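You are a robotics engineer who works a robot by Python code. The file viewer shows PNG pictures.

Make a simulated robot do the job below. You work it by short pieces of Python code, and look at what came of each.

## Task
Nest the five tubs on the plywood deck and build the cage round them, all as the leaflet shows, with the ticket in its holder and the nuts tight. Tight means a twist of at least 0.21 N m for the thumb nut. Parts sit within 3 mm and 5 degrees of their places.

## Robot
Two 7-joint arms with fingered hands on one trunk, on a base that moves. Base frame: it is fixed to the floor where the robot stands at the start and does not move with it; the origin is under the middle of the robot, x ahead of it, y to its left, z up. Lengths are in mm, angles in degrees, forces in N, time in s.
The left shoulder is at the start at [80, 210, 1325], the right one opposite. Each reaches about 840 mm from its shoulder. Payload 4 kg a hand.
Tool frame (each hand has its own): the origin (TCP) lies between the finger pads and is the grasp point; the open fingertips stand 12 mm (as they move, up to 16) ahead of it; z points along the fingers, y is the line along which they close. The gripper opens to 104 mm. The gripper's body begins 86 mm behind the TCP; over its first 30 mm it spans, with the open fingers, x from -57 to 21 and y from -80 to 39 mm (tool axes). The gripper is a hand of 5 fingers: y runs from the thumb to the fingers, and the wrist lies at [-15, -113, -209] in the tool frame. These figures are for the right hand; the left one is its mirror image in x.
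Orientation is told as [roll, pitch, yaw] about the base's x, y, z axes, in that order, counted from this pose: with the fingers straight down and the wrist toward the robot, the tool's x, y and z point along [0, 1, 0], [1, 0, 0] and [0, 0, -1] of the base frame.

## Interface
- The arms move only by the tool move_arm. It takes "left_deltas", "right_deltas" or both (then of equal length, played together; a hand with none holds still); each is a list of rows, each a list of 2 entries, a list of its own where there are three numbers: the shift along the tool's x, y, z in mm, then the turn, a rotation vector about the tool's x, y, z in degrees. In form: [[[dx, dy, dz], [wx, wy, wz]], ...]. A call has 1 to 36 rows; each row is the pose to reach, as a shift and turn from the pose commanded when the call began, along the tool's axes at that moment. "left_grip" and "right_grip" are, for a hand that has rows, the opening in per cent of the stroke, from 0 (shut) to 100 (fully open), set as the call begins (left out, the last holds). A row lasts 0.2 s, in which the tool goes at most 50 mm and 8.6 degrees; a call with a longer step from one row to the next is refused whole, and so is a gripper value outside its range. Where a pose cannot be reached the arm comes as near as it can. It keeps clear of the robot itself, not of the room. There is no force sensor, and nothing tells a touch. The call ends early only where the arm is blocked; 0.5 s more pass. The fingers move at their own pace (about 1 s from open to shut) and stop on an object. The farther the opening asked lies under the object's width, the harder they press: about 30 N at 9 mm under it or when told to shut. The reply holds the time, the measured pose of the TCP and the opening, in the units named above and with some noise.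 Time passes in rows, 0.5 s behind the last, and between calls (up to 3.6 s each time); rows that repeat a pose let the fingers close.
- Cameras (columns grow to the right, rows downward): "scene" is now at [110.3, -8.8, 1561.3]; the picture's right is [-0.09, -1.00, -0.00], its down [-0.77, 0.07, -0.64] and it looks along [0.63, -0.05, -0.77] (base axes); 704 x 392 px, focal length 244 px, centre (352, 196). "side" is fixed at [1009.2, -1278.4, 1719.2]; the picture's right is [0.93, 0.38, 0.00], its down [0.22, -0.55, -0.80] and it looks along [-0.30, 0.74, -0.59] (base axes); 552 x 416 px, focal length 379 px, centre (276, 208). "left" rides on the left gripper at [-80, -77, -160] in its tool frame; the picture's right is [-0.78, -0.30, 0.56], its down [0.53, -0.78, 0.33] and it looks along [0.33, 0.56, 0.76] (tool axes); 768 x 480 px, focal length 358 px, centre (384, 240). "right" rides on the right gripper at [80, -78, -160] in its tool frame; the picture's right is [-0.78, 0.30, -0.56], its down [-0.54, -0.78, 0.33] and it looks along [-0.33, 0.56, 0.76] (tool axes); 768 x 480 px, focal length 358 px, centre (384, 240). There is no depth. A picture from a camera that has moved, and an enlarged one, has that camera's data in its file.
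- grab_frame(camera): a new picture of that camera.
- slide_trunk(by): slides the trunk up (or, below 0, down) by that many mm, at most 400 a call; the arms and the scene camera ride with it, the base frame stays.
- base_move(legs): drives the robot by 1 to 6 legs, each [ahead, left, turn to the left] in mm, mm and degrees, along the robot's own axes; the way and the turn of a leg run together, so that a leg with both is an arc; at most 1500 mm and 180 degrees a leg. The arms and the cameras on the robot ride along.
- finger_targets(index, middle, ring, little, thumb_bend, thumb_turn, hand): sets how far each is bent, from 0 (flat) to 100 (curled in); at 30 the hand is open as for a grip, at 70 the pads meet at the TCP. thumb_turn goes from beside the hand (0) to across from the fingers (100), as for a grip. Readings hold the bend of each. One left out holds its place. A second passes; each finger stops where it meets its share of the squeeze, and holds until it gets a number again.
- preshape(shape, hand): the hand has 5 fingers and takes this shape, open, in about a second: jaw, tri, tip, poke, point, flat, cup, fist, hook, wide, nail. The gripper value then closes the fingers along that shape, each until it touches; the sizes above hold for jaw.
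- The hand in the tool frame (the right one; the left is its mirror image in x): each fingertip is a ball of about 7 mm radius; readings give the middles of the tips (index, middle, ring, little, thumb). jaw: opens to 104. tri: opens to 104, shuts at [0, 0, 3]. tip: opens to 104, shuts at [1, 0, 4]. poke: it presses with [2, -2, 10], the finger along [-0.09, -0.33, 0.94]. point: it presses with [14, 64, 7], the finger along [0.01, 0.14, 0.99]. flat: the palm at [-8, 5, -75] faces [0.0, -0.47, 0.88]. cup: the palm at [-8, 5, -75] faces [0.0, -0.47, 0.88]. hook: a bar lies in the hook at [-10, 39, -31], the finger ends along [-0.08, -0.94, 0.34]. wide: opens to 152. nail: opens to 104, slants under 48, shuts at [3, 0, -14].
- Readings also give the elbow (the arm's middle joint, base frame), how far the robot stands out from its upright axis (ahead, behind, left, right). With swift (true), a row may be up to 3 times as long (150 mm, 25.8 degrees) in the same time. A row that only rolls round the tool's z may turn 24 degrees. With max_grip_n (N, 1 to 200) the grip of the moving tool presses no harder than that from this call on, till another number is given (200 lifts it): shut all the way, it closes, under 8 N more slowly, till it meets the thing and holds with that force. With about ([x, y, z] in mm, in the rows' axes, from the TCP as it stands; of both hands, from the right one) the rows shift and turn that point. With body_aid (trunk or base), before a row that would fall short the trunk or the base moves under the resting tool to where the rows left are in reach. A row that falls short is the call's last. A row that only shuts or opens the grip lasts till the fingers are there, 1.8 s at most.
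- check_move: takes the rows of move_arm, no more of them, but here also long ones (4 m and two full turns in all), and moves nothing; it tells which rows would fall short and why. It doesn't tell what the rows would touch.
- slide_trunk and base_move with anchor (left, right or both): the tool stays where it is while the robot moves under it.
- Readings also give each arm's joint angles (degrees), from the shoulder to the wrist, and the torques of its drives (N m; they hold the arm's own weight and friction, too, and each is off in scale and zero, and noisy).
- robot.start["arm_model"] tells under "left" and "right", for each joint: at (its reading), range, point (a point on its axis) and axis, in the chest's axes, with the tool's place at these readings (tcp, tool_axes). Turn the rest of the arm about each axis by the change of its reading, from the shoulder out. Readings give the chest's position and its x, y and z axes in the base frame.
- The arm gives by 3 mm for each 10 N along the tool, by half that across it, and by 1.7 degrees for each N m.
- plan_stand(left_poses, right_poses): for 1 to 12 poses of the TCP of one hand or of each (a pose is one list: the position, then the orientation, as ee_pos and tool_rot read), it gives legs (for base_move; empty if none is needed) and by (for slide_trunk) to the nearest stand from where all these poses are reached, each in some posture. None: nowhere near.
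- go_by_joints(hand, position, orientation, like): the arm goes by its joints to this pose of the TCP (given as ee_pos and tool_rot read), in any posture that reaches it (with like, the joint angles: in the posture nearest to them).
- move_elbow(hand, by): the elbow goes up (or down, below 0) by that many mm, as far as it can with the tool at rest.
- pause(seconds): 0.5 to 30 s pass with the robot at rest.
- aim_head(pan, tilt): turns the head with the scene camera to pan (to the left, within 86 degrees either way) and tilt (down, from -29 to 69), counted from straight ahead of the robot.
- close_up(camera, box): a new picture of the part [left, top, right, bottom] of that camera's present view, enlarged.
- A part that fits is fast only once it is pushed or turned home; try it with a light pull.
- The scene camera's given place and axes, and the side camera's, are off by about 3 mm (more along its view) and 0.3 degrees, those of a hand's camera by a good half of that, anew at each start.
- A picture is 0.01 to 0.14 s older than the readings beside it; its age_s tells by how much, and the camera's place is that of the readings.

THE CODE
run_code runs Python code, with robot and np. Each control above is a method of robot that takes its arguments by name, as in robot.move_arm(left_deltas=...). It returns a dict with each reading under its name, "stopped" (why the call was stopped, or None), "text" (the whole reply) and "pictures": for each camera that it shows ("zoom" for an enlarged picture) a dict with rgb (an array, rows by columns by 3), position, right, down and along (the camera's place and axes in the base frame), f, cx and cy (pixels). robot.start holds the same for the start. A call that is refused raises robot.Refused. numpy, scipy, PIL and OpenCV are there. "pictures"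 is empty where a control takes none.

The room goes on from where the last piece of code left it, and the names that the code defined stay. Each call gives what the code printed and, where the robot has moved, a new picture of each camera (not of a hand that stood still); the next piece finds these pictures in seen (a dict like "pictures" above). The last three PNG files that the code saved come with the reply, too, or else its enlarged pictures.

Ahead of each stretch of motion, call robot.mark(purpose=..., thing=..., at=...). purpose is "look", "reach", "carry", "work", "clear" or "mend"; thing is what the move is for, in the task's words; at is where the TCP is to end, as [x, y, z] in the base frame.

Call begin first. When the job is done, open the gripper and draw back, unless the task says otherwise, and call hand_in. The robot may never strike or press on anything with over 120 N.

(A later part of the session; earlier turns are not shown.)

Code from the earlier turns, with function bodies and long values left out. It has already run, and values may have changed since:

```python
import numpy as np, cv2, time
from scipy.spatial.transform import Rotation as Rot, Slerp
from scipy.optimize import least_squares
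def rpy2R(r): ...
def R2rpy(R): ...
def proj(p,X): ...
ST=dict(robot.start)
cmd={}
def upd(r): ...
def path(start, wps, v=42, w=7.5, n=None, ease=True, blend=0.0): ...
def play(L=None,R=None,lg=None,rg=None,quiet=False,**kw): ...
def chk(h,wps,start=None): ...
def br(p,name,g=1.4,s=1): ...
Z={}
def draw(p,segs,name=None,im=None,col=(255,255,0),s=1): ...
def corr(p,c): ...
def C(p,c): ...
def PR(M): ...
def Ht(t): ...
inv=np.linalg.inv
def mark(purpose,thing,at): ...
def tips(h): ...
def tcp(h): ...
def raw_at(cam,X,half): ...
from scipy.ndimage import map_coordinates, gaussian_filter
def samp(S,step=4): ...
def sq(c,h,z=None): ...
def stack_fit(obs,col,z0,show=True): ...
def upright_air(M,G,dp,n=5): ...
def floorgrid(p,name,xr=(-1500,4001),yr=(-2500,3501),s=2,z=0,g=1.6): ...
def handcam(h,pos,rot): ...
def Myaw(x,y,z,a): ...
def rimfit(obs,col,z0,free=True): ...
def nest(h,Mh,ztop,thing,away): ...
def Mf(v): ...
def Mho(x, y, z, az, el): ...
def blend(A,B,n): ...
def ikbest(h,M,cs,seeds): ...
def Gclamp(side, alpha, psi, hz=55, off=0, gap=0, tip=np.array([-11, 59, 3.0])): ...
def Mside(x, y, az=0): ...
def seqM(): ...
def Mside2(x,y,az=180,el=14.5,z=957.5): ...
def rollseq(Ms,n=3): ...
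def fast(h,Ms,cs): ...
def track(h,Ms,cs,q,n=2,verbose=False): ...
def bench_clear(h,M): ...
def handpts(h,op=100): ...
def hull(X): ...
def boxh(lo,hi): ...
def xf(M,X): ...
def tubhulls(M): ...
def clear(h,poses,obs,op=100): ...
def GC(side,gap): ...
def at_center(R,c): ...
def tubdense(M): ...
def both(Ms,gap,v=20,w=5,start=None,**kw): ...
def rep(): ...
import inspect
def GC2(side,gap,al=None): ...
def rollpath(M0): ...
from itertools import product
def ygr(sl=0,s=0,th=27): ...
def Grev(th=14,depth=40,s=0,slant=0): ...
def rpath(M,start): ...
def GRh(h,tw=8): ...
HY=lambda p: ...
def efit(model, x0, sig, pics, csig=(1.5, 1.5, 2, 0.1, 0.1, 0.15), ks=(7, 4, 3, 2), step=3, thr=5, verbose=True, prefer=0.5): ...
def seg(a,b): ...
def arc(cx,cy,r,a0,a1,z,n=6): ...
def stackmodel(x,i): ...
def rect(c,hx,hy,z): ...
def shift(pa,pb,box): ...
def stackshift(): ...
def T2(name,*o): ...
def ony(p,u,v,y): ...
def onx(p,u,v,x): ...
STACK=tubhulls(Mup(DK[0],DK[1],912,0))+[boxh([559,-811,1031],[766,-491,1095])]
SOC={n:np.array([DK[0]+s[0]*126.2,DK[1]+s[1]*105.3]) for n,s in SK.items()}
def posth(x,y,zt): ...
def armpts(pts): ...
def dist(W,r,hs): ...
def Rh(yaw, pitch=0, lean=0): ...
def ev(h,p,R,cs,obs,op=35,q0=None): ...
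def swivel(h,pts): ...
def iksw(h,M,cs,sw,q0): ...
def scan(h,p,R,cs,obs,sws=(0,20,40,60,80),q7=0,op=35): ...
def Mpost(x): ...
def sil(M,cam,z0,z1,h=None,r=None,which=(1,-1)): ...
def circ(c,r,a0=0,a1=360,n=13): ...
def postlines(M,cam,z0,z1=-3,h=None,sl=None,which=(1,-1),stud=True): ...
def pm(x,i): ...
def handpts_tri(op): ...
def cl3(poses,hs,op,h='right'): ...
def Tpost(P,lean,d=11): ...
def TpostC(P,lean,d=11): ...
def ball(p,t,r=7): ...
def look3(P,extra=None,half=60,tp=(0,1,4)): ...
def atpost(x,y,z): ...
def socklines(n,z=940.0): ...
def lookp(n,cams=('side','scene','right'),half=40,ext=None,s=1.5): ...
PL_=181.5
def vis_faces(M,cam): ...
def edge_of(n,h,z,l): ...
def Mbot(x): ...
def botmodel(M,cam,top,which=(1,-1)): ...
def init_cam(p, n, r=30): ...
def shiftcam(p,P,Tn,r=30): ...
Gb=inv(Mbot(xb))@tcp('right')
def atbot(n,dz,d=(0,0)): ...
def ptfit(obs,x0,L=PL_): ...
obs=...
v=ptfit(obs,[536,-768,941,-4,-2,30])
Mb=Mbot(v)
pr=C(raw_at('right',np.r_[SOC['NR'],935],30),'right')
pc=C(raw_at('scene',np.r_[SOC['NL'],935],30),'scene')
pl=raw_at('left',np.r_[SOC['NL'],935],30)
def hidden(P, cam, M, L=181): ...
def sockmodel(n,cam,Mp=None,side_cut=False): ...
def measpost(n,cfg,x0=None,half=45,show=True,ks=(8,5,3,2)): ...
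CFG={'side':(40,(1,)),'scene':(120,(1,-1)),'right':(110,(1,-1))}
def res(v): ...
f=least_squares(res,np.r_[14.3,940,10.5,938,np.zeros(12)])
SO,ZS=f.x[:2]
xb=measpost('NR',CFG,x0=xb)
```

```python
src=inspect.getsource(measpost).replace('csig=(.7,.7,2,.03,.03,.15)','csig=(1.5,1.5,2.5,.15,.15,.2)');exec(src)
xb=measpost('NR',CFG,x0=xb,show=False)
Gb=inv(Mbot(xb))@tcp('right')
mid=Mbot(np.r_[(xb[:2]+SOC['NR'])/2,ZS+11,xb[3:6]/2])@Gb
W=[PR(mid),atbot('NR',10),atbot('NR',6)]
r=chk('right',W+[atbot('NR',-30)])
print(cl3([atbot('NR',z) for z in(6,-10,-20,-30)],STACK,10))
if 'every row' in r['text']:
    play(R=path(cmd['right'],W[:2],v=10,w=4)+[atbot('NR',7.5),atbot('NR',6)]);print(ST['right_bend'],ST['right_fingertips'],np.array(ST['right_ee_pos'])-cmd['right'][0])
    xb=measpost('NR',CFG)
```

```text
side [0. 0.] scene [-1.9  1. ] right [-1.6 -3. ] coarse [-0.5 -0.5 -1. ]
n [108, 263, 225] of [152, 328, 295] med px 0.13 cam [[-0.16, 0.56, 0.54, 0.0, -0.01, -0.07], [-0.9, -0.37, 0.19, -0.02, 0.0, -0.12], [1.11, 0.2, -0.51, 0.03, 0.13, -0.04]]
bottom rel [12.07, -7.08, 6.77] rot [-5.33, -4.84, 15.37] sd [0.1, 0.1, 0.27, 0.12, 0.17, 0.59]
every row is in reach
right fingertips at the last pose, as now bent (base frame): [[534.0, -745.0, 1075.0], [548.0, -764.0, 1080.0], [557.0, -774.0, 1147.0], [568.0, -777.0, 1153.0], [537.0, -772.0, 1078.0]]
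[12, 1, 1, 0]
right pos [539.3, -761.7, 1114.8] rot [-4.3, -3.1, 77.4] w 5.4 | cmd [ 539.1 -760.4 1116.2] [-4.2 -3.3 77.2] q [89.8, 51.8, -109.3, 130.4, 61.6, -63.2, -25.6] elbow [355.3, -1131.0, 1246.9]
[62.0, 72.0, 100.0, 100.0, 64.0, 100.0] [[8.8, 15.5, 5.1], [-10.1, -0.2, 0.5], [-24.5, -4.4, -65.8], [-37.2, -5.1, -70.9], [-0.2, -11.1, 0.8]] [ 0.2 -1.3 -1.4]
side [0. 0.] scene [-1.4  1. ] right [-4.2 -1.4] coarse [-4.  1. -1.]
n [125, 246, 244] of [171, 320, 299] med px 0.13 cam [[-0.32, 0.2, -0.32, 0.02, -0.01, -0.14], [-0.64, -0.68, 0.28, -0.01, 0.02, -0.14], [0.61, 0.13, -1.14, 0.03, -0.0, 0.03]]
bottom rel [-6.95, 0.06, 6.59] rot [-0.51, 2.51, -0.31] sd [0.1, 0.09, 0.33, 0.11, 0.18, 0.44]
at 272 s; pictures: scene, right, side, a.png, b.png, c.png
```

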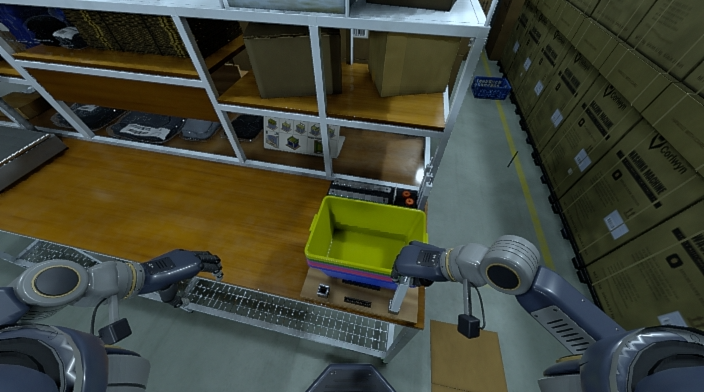

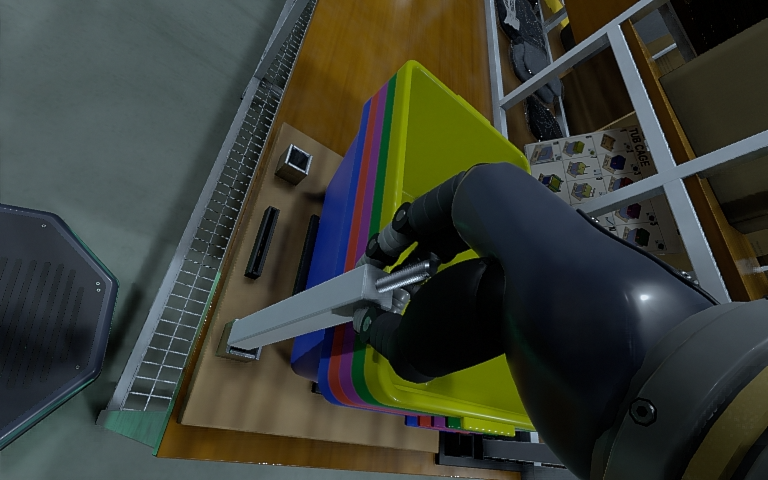

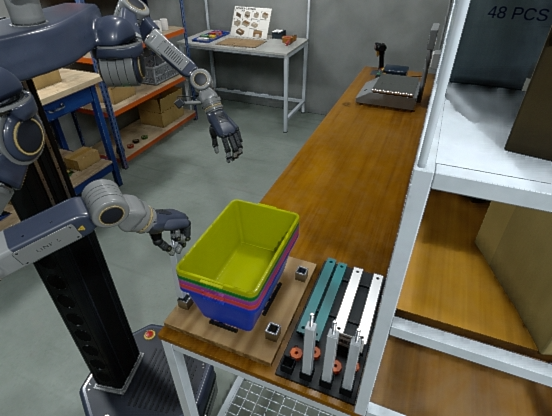

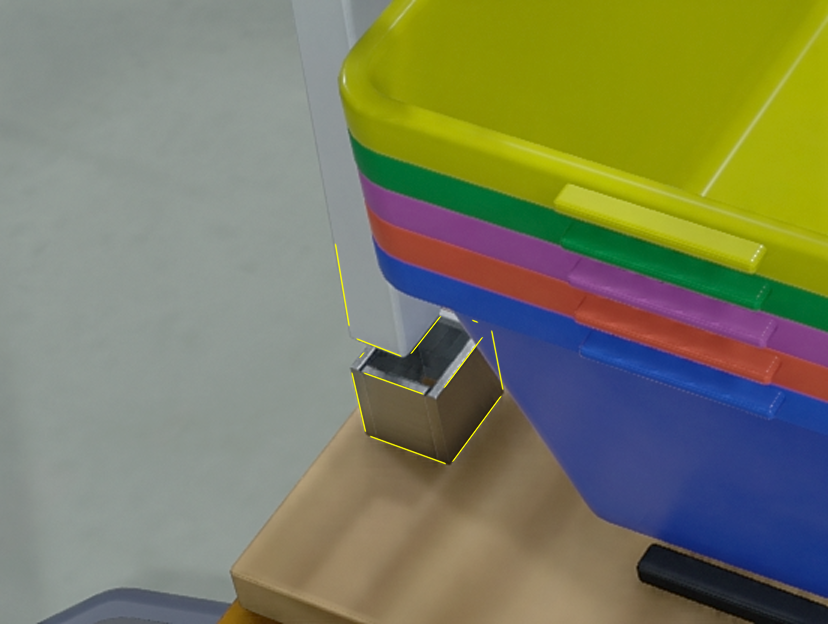

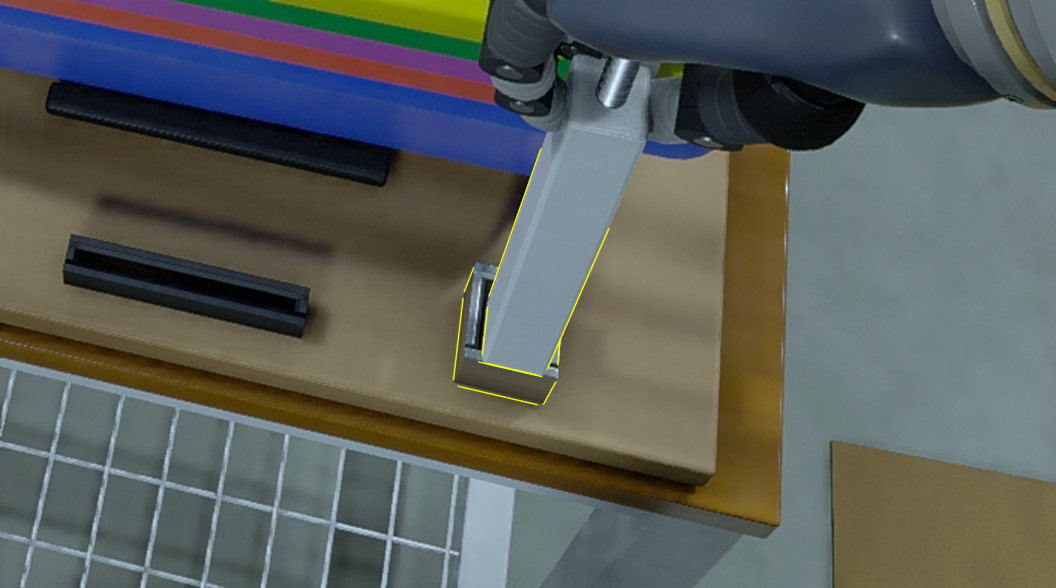

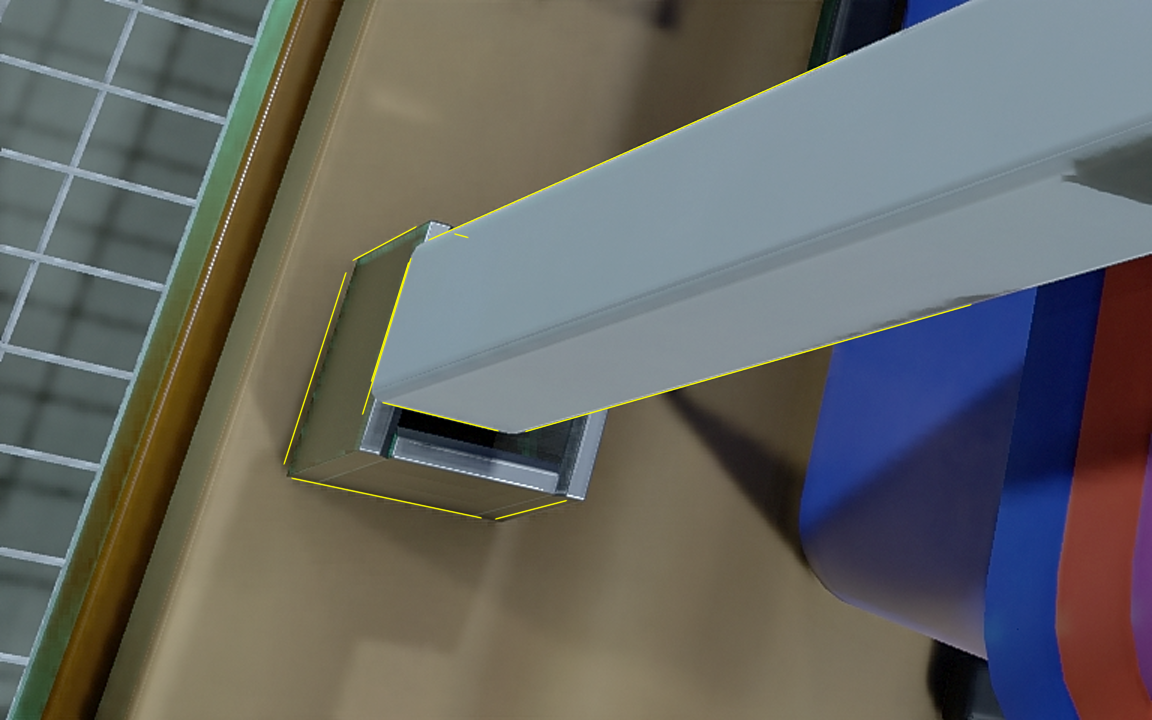

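```python
upd(robot.pause(seconds=1.5));print(ST['right_fingertips'])
xb=measpost('NR',CFG,x0=xb+[2,0,0,0,-.6,0])
```

```text
[[10.5, 14.9, 5.5], [-8.8, 1.9, 1.7], [-24.5, -4.4, -65.8], [-37.2, -5.1, -70.9], [-0.2, -11.1, 0.8]]
side [0. 0.] scene [-1.9  1.9] right [-1.8 -2. ] coarse [-4. -1. -1.]
n [116, 258, 236] of [178, 317, 299] med px 0.14 cam [[-0.46, 0.28, -0.34, 0.03, -0.02, -0.18], [-1.47, -0.26, 0.07, -0.08, -0.0, -0.2], [0.91, 0.77, 0.93, 0.09, 0.03, 0.06]]
bottom rel [-8.1, -0.99, 5.55] rot [-0.81, 2.9, 1.86] sd [0.11, 0.09, 0.34, 0.11, 0.19, 0.44]
at 274 s; pictures: scene, side, a.png, b.png, c.png
```

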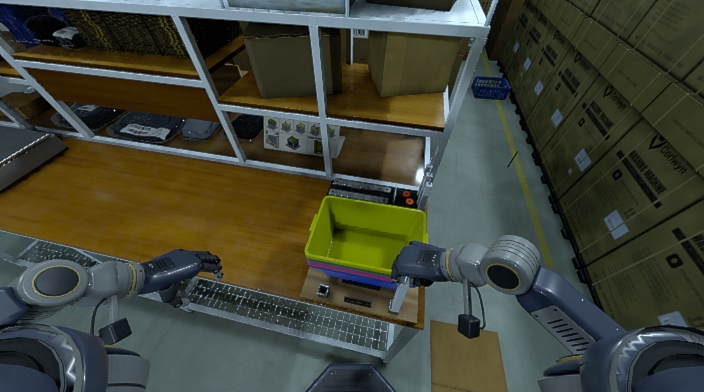

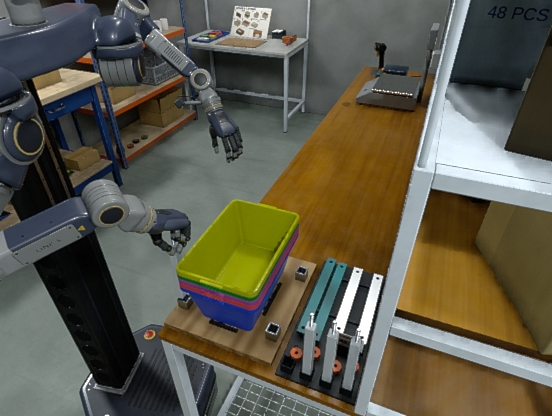

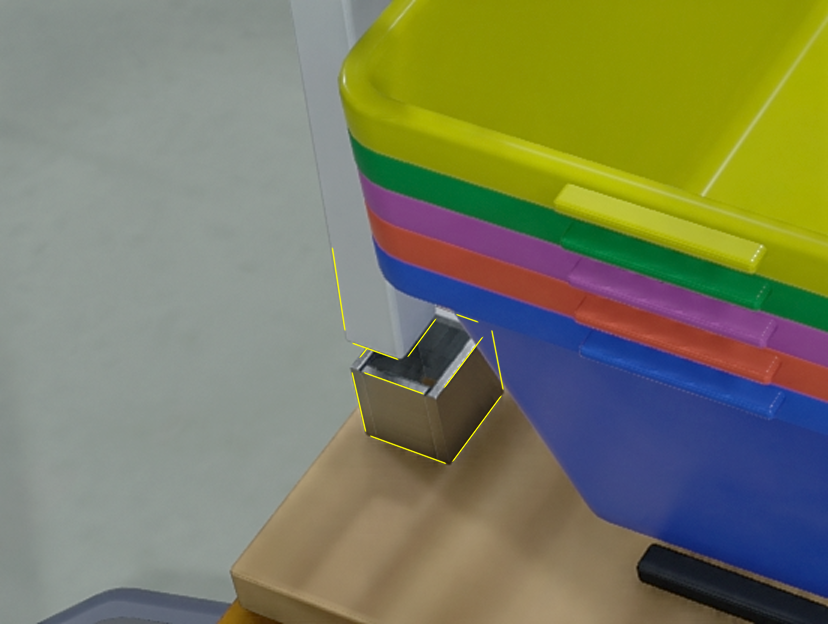

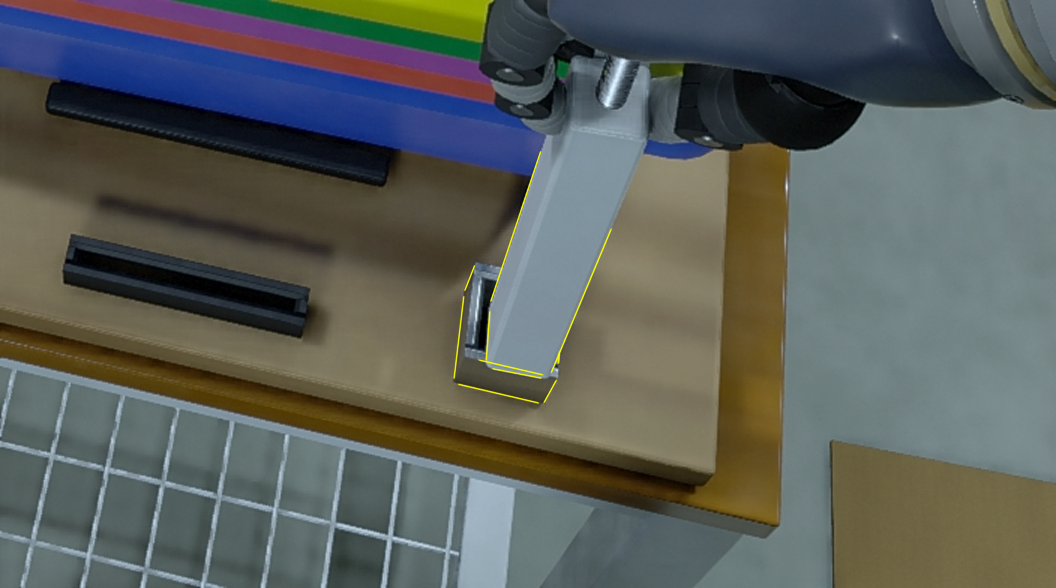

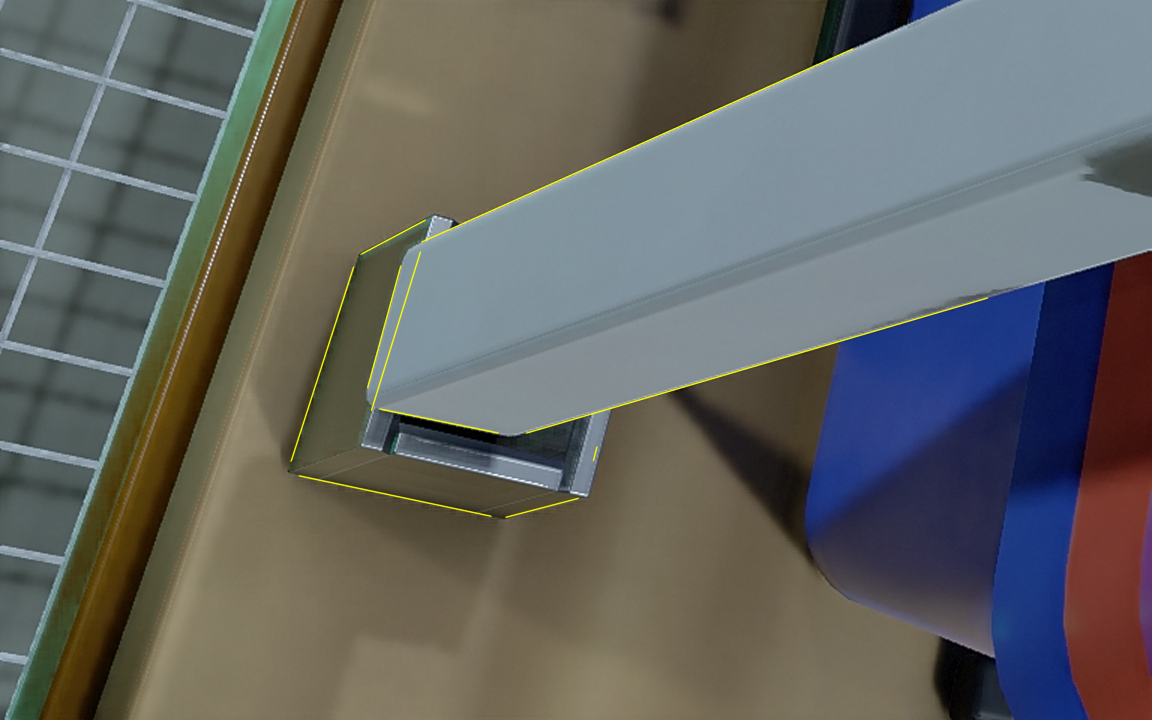

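```python
def servo(n,xb,h=3.0,lead=(0,0)):
    global Gb
    Gb=inv(Mbot(xb))@tcp('right')
    t=np.r_[SOC[n]+lead,ZS+h,xb[3]*.6,xb[4],0];T_=Mbot(t)@Gb;p0=cmd['right'][0]
    ps=[PR(Ht([0,0,max(0,(p0[2]-T_[2,3])*.6)])@T_),PR(T_)]
    play(R=ps,quiet=True);return t
for it in range(3):
    t=servo('NR',xb,3.5,(.3,.2))
    xb=measpost('NR',CFG,x0=t,show=False);e=xb[:2]-SOC['NR']
    if np.abs(e).max()<1.0: break
if np.abs(e).max()<1.0:
    Gb=inv(Mbot(xb))@tcp('right')
    ps=[PR(Mbot(np.r_[SOC['NR']+e*.3,ZS+z,xb[3]*k,xb[4]*k,0])@Gb) for z,k in((0.5,1),(-2,1),(-4.5,.9),(-7,.8))]
    play(R=ps);print(ST['right_fingertips'],ST['right_joint torques'],np.array(ST['right_ee_pos'])-cmd['right'][0])
for c,nm in(('side','a'),('right','b'),('scene','c')): br(raw_at(c,np.r_[SOC['NR'],950],45),nm+'.png',1.3,1.3)
```

```text
side [0. 0.] scene [ 0.  -0.5] right [-1.4 -2. ] coarse [-2.  0.  0.]
n [134, 267, 262] of [172, 323, 301] med px 0.12 cam [[0.05, 0.38, 0.84, -0.03, -0.01, 0.01], [0.08, -0.71, -0.16, 0.06, 0.04, -0.2], [1.35, -0.1, -0.71, 0.07, 0.13, 0.04]]
bottom rel [-1.04, 0.42, 4.64] rot [-0.27, 3.08, -0.51] sd [0.09, 0.08, 0.26, 0.1, 0.18, 0.42]
side [0. 0.] scene [-0.5 -1. ] right [-1.8 -2. ] coarse [-1.5  0.  -1. ]
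n [139, 270, 267] of [172, 321, 301] med px 0.14 cam [[0.02, 0.41, 0.98, -0.02, -0.01, -0.0], [-0.28, -0.87, -0.14, 0.06, 0.02, -0.23], [1.05, 0.09, -0.7, 0.1, 0.17, 0.06]]
bottom rel [-0.12, 0.48, 3.0] rot [-0.26, 3.11, -0.32] sd [0.08, 0.08, 0.24, 0.1, 0.18, 0.4]
right pos [547.0, -761.2, 1104.8] rot [-4.9, -4.2, 75.9] w 5.7 | cmd [ 547.1 -761.4 1103. ] [-4.7 -4.  76.2] q [92.0, 51.0, -111.8, 128.7, 60.2, -60.1, -27.2] elbow [349.5, -1128.7, 1244.1]
[[10.5, 14.9, 5.5], [-7.8, 0.6, 1.3], [-24.5, -4.4, -65.8], [-37.2, -5.1, -70.9], [-0.2, -11.1, 0.8]] [0.78, 4.54, 2.22, 3.77, 0.29, -0.2, 0.04] [-0.1  0.2  1.8]
at 276 s; pictures: scene, right, side, a.png, b.png, c.png
```

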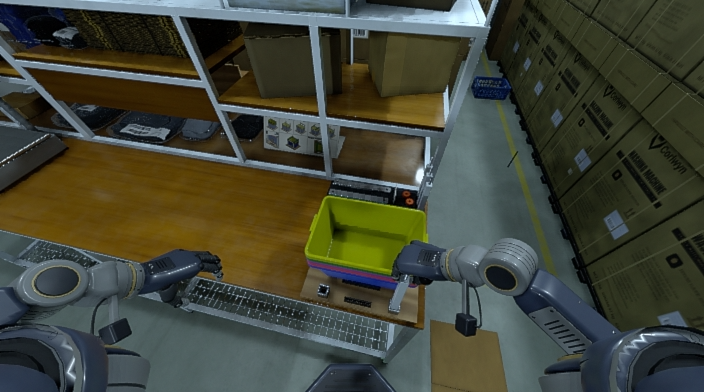

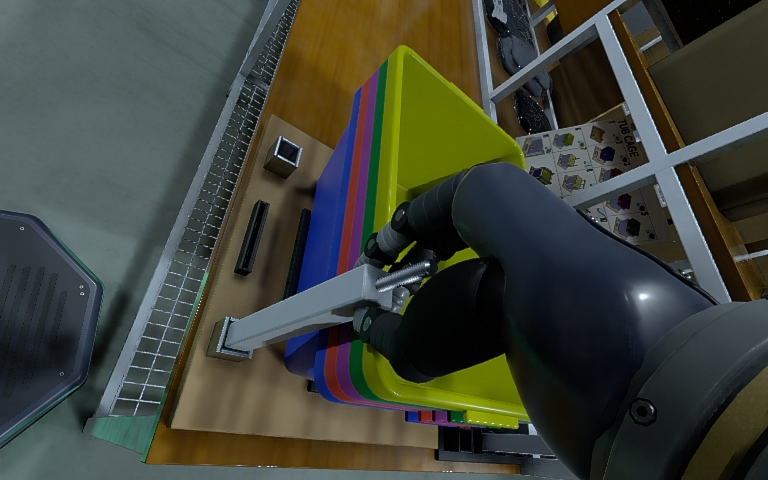

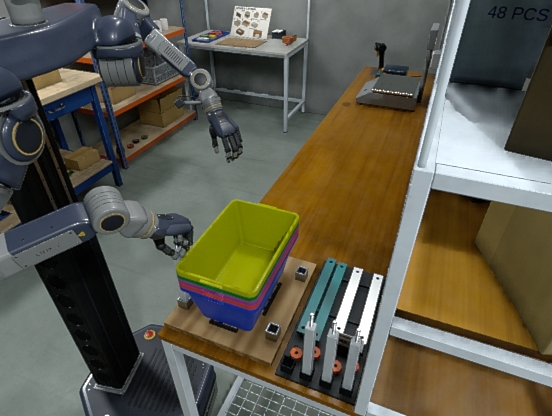

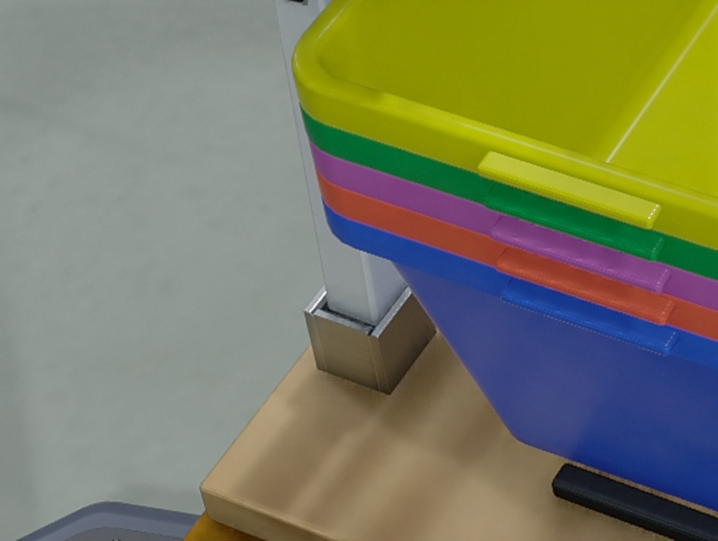

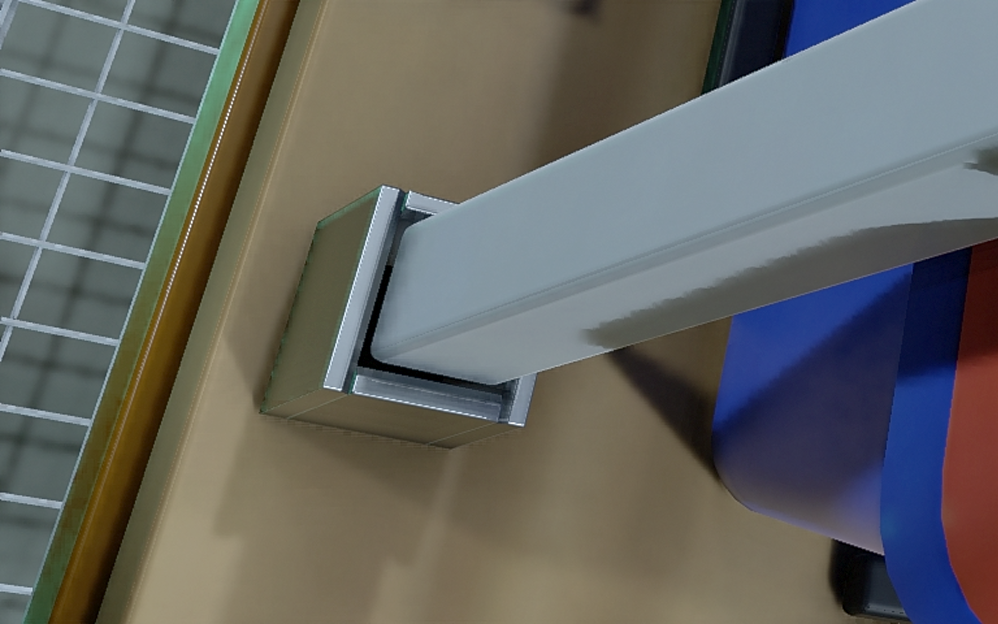

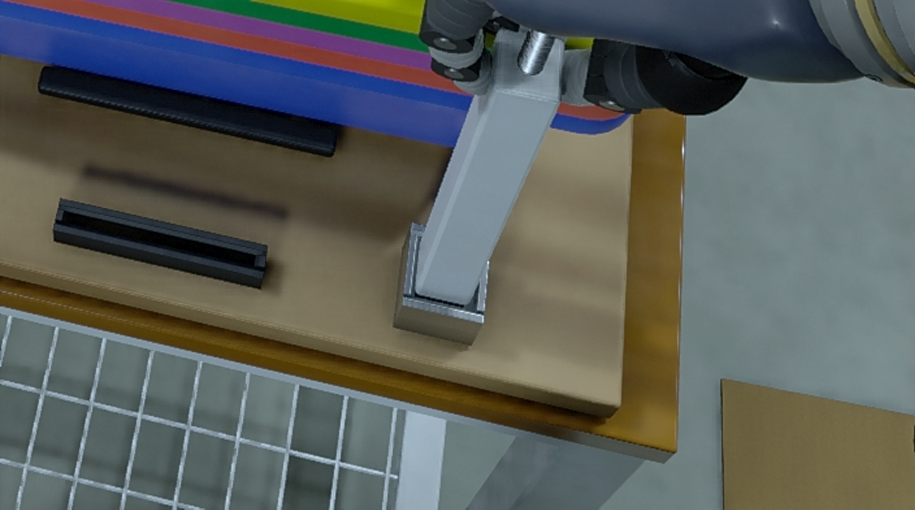

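```python
xb=measpost('NR',CFG,x0=np.r_[SOC['NR']+[.5,.5],ZS,0,3,0]);print(tips('right').round(1).tolist())
br(raw_at('side',[550,-760,1105],40),'b.png',1.3,1.6)
```

```text
side [0. 0.] scene [-0.5 -1. ] right [-1.2 -2.4] coarse [ 0.  0. -2.]
n [115, 266, 252] of [172, 323, 301] med px 0.15 cam [[0.29, 0.04, 0.16, -0.04, 0.01, 0.07], [-0.24, -0.74, -0.09, 0.07, 0.03, -0.23], [1.2, 0.57, -0.14, 0.12, 0.12, 0.13]]
bottom rel [0.8, 0.71, -4.36] rot [-0.01, 2.51, 0.19] sd [0.1, 0.08, 0.33, 0.11, 0.19, 0.42]
[[541.0, -743.9, 1099.5], [554.8, -762.5, 1104.2], [562.9, -774.8, 1171.9], [574.5, -778.9, 1178.0], [544.6, -771.9, 1103.2]]
at 276 s; pictures: a.png, c.png, b.png
```

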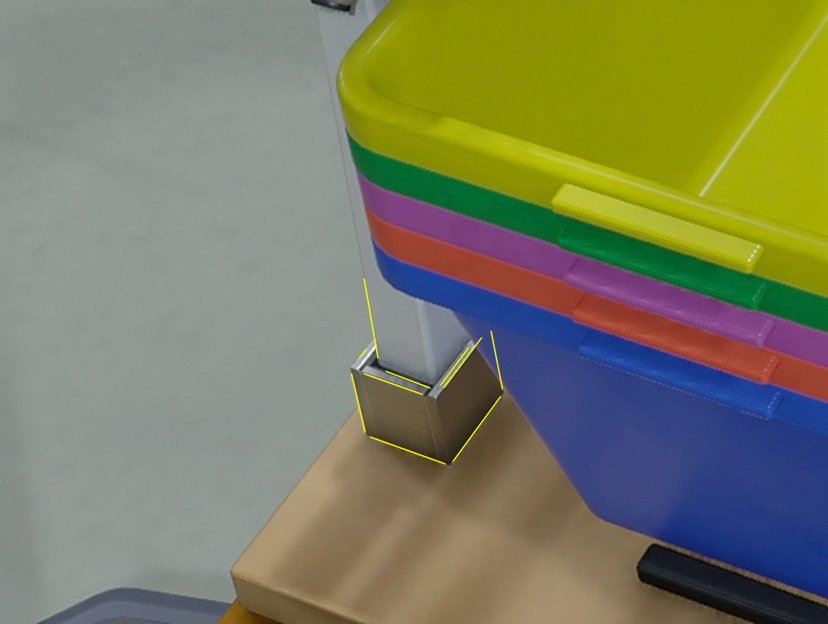

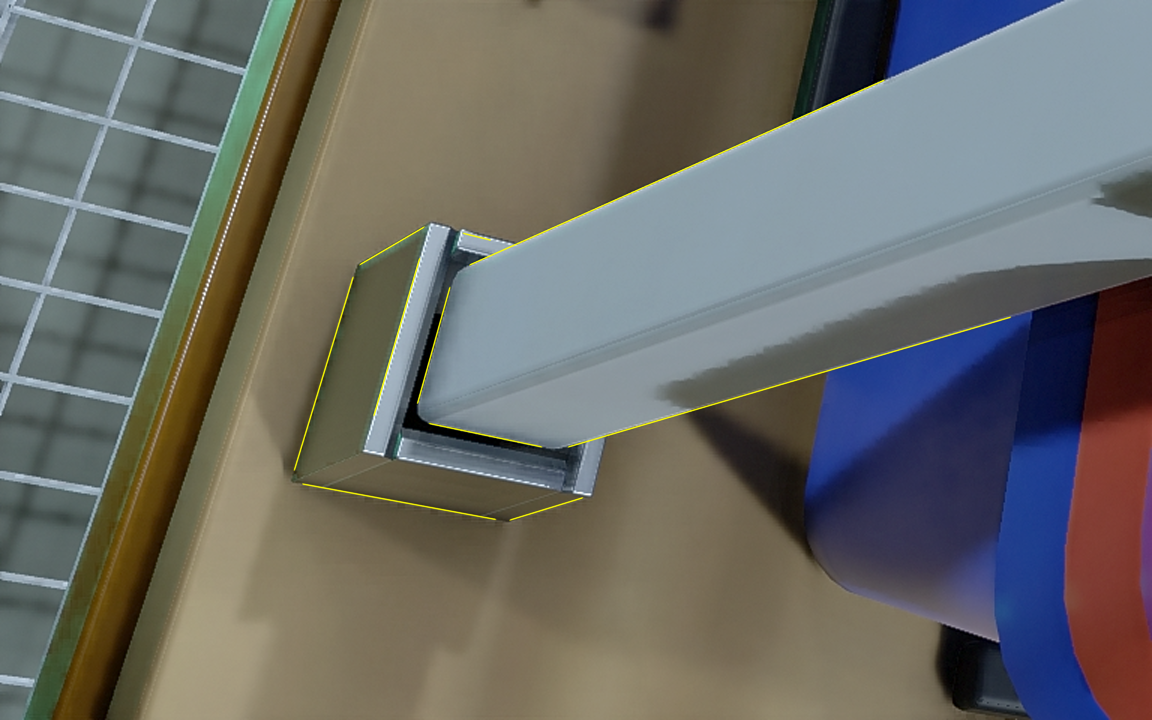

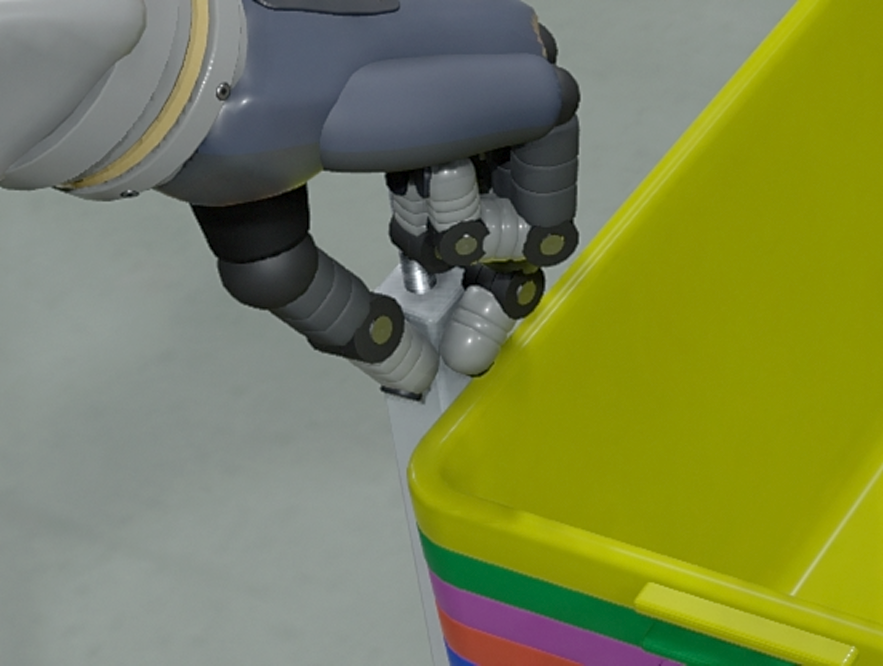

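```python
Gb=inv(Mbot(xb))@Ht([0,0,1.5])@tcp('right')
ps=[PR(Mbot(np.r_[SOC['NR']+[.3,.3],ZS+z,0,t,0])@Gb) for z,t in((-4.3,1.2),(-4.6,0),(-8,-.2),(-13,-.2),(-18,-.2))]
play(R=ps);print(ST['right_fingertips'],ST['right_joint torques'],np.array(ST['right_ee_pos'])-cmd['right'][0]);print(tips('right').round(1).tolist())
br(raw_at('side',[550,-760,1095],40),'a.png',1.3,1.6);br(raw_at('right',np.r_[SOC['NR'],950],45),'b.png',1.3,1.3);br(stackshift(),'c.png',1.4,1.2)
```

```text
right pos [537.8, -763.4, 1089.5] rot [-7.3, -4.7, 76.2] w 5.2 | cmd [ 538.5 -761.9 1091.2] [-7.4 -4.6 76.2] q [94.9, 53.7, -120.2, 129.7, 54.6, -52.7, -26.3] elbow [335.8, -1139.7, 1253.9]
[[10.5, 14.9, 5.5], [-8.8, 1.3, 1.9], [-24.5, -4.4, -65.8], [-37.2, -5.1, -70.9], [-0.2, -11.1, 0.8]] [1.07, 4.39, 4.21, 5.8, 0.46, 0.89, -0.03] [-0.7 -1.5 -1.7]
[[532.0, -746.1, 1084.0], [546.8, -764.2, 1088.8], [550.9, -776.9, 1157.3], [562.2, -781.0, 1163.9], [535.5, -774.2, 1087.8]]
910 [-2.47, -0.18, 0.0]
910 [-2.25, -0.19, 0.0]
1060 [-2.98, -0.14, 0.0]
at 278 s; pictures: scene, right, side, a.png, b.png, c.png
```

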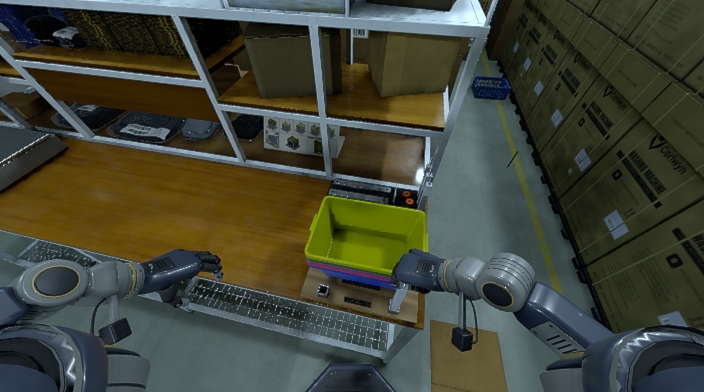

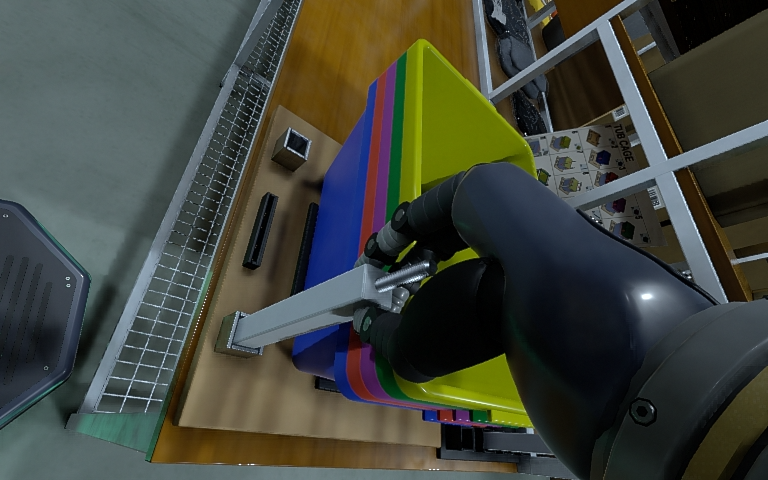

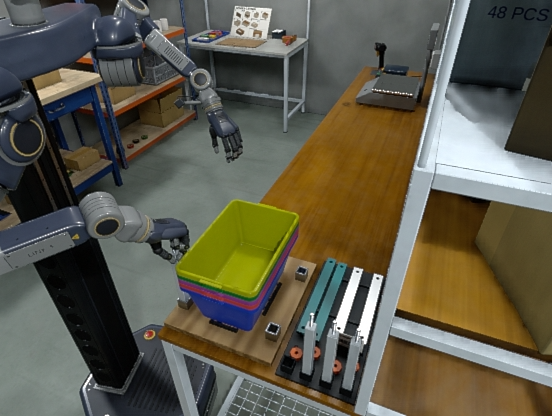

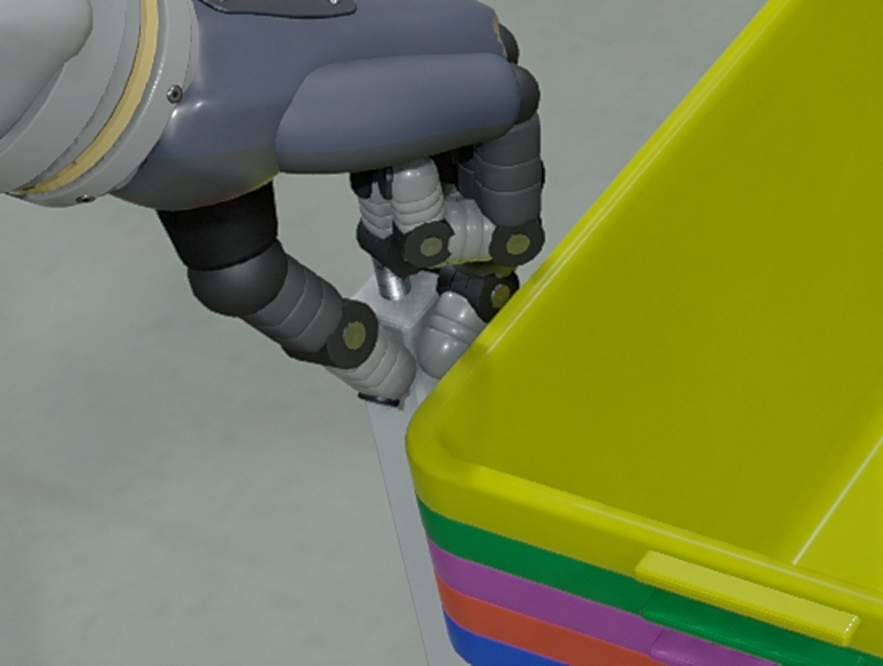

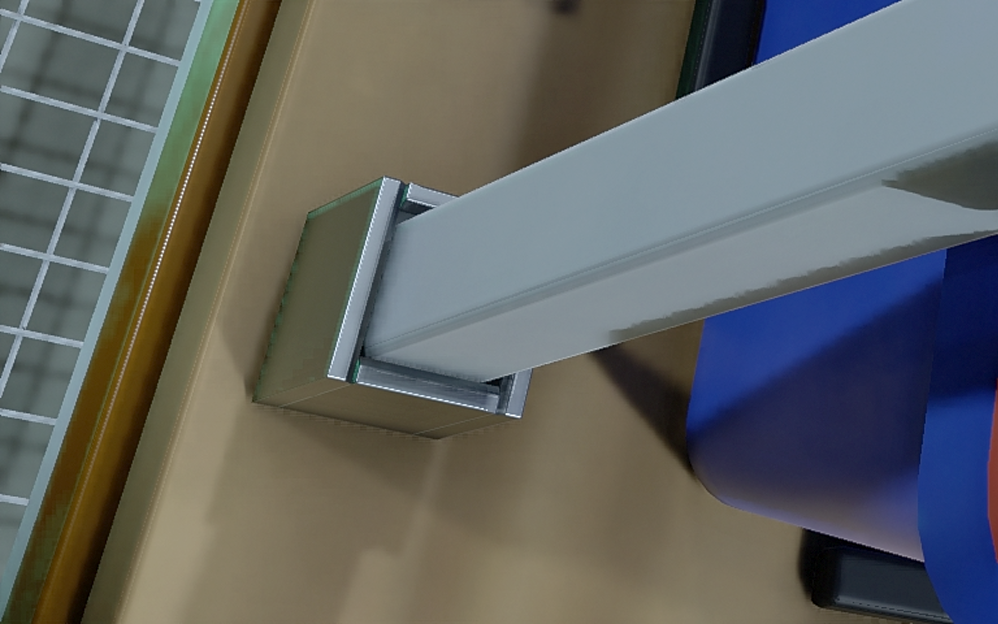

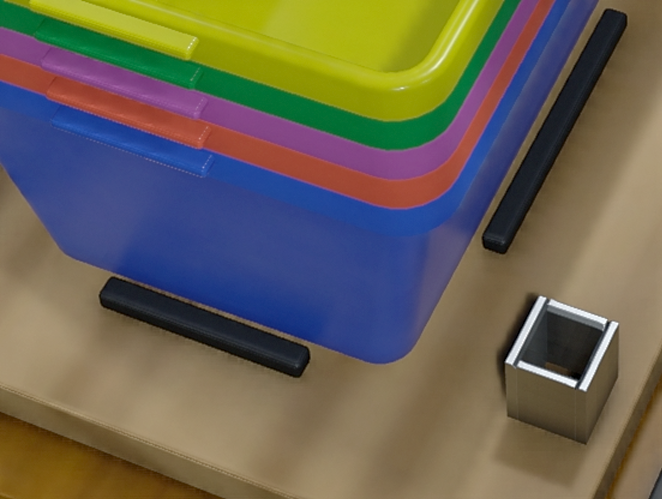

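```python
def fz(h='right'):
    return ' tq %s defl %s'%(ST[h+'_joint torques'],(np.array(ST[h+'_ee_pos'])-cmd[h][0]).round(1).tolist())
mark('work','post',cmd['right'][0]+[0,0,-12])
p0,R0=cmd['right']
play(R=[(p0+[-.3,0,-z],R0) for z in(4,8,11,14)]);print(ST['right_fingertips'],fz())
pA=raw_at('side',[550,-760,1095],40);br(pA,'a.png',1.3,1.6);br(raw_at('scene',[536,-756,1040],70),'b.png',1.3,1.6);stackshift();
```

```text
right pos [538.2, -762.6, 1079.5] rot [-7.4, -4.8, 76.1] w 5.2 | cmd [ 538.2 -761.9 1077.2] [0. 0. 0.] q [93.8, 56.2, -123.1, 128.3, 53.4, -47.8, -24.8] elbow [344.1, -1147.4, 1267.1]
[[10.5, 14.9, 5.5], [-8.8, 1.3, 1.9], [-24.5, -4.4, -65.8], [-37.2, -5.1, -70.9], [-0.2, -11.1, 0.8]]  tq [0.27, 4.47, 2.93, 3.99, 0.17, 0.09, 0.0] defl [-0.0, -0.7, 2.3]
910 [-2.18, -0.08, 0.0]
910 [-1.98, -0.42, 0.0]
1060 [-2.59, -0.0, 0.0]
at 279 s; pictures: scene, right, side, a.png, b.png
```

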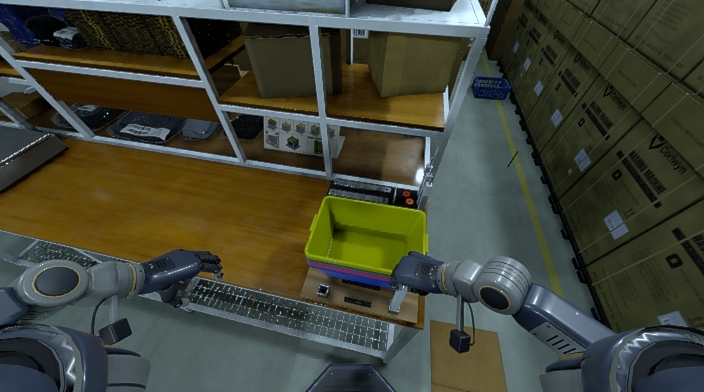

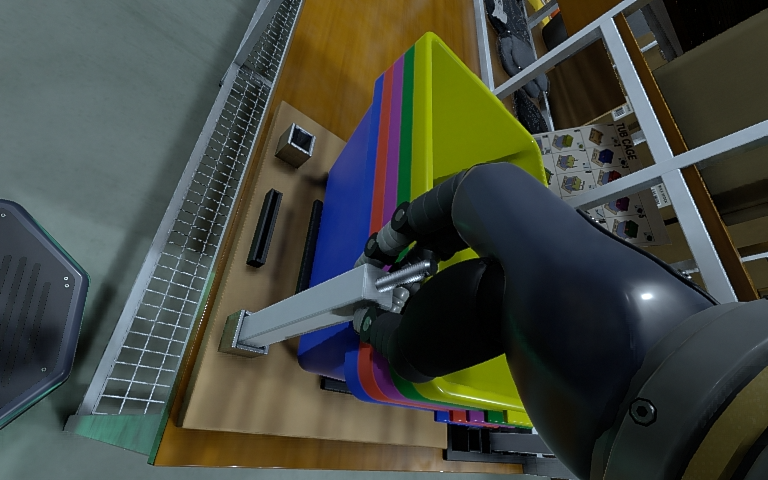

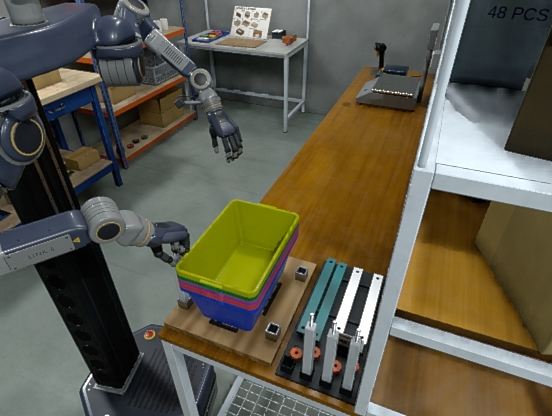

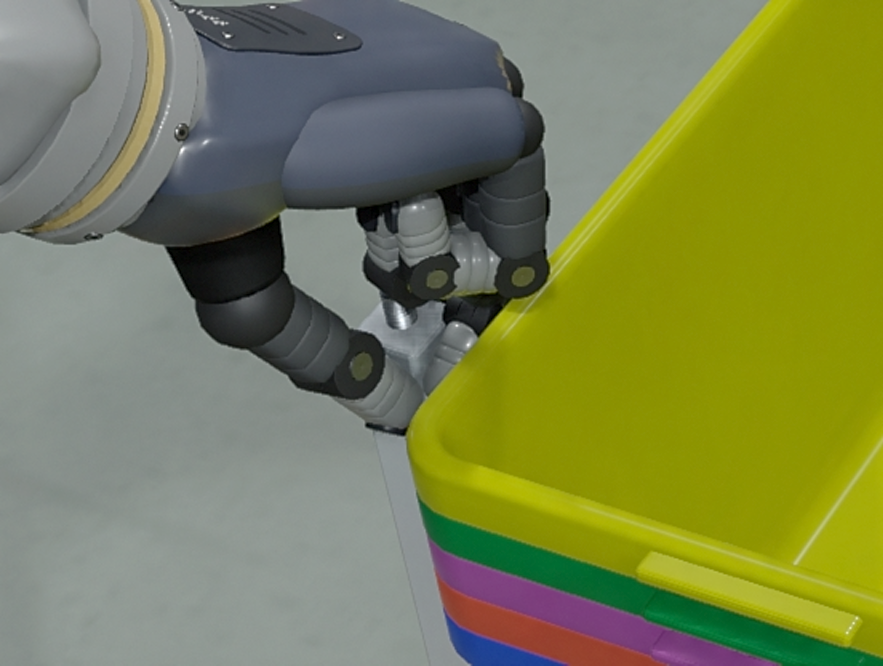

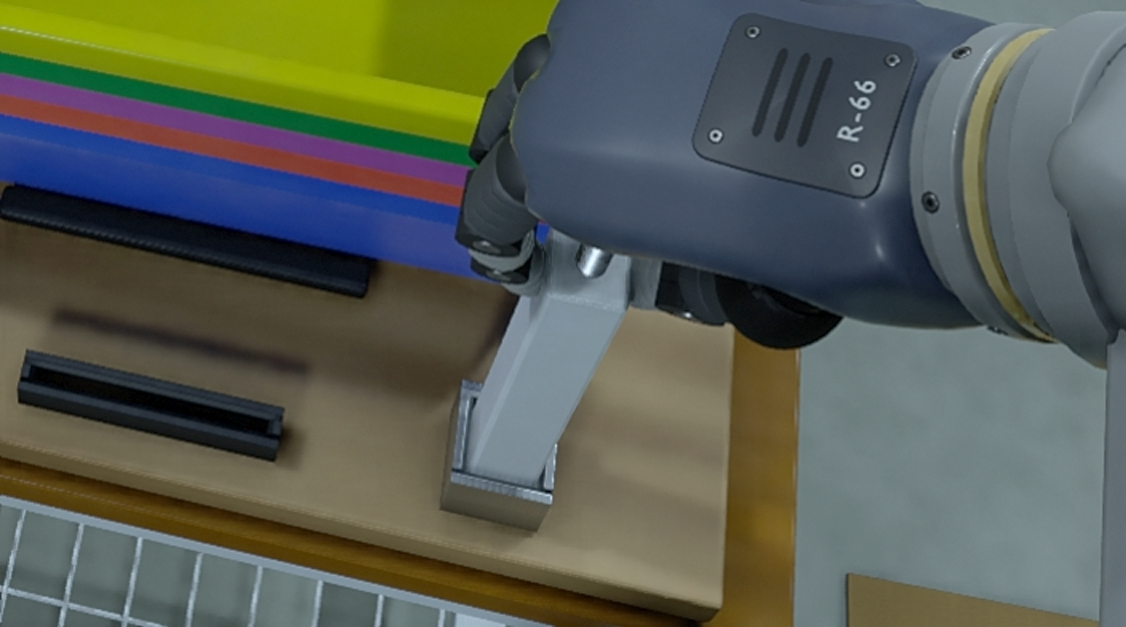

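```python
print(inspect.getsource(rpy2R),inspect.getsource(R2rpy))
R0=np.array([[0,1,0],[1,0,0],[0,0,-1.]]).T
print(R2rpy(cmd['right'][1]))
pz,Rz_=cmd['right']
play(R=[(pz+[0,0,-z],Rz_) for z in(2.5,4.5)]);print(ST['right_fingertips'],fz())
pB=raw_at('side',[550,-760,1095],40);rB=raw_at('right',[536,-756,945],45)
play(R=[(pz+[0,0,z],Rz_) for z in(0,3.5,6.5)]);print(ST['right_fingertips'],fz())
pC=raw_at('side',[550,-760,1095],40)
bx=(228,185,262,228)
print(shift(pA,pB,bx),shift(pA,pC,bx))
br(pB,'a.png',1.3,1.6);br(pC,'b.png',1.3,1.6)
```

```text
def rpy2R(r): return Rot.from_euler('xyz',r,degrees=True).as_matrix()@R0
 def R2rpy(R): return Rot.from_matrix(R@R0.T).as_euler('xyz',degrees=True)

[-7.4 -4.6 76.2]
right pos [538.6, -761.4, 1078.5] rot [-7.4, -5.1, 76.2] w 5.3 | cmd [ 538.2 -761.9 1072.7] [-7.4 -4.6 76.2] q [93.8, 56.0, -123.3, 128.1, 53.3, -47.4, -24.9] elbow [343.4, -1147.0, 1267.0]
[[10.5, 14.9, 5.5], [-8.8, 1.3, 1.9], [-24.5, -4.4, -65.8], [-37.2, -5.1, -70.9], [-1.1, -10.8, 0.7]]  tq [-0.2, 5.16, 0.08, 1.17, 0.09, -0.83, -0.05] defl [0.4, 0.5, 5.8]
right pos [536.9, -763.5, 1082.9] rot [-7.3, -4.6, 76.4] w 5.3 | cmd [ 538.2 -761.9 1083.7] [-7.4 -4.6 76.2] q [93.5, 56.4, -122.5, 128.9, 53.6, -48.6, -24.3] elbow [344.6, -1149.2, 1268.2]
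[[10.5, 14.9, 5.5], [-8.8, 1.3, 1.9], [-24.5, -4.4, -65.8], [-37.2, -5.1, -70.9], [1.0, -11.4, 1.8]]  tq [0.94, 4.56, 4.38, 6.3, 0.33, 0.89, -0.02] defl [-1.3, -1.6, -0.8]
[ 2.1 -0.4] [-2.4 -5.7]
at 280 s; pictures: scene, right, side, a.png, b.png
```

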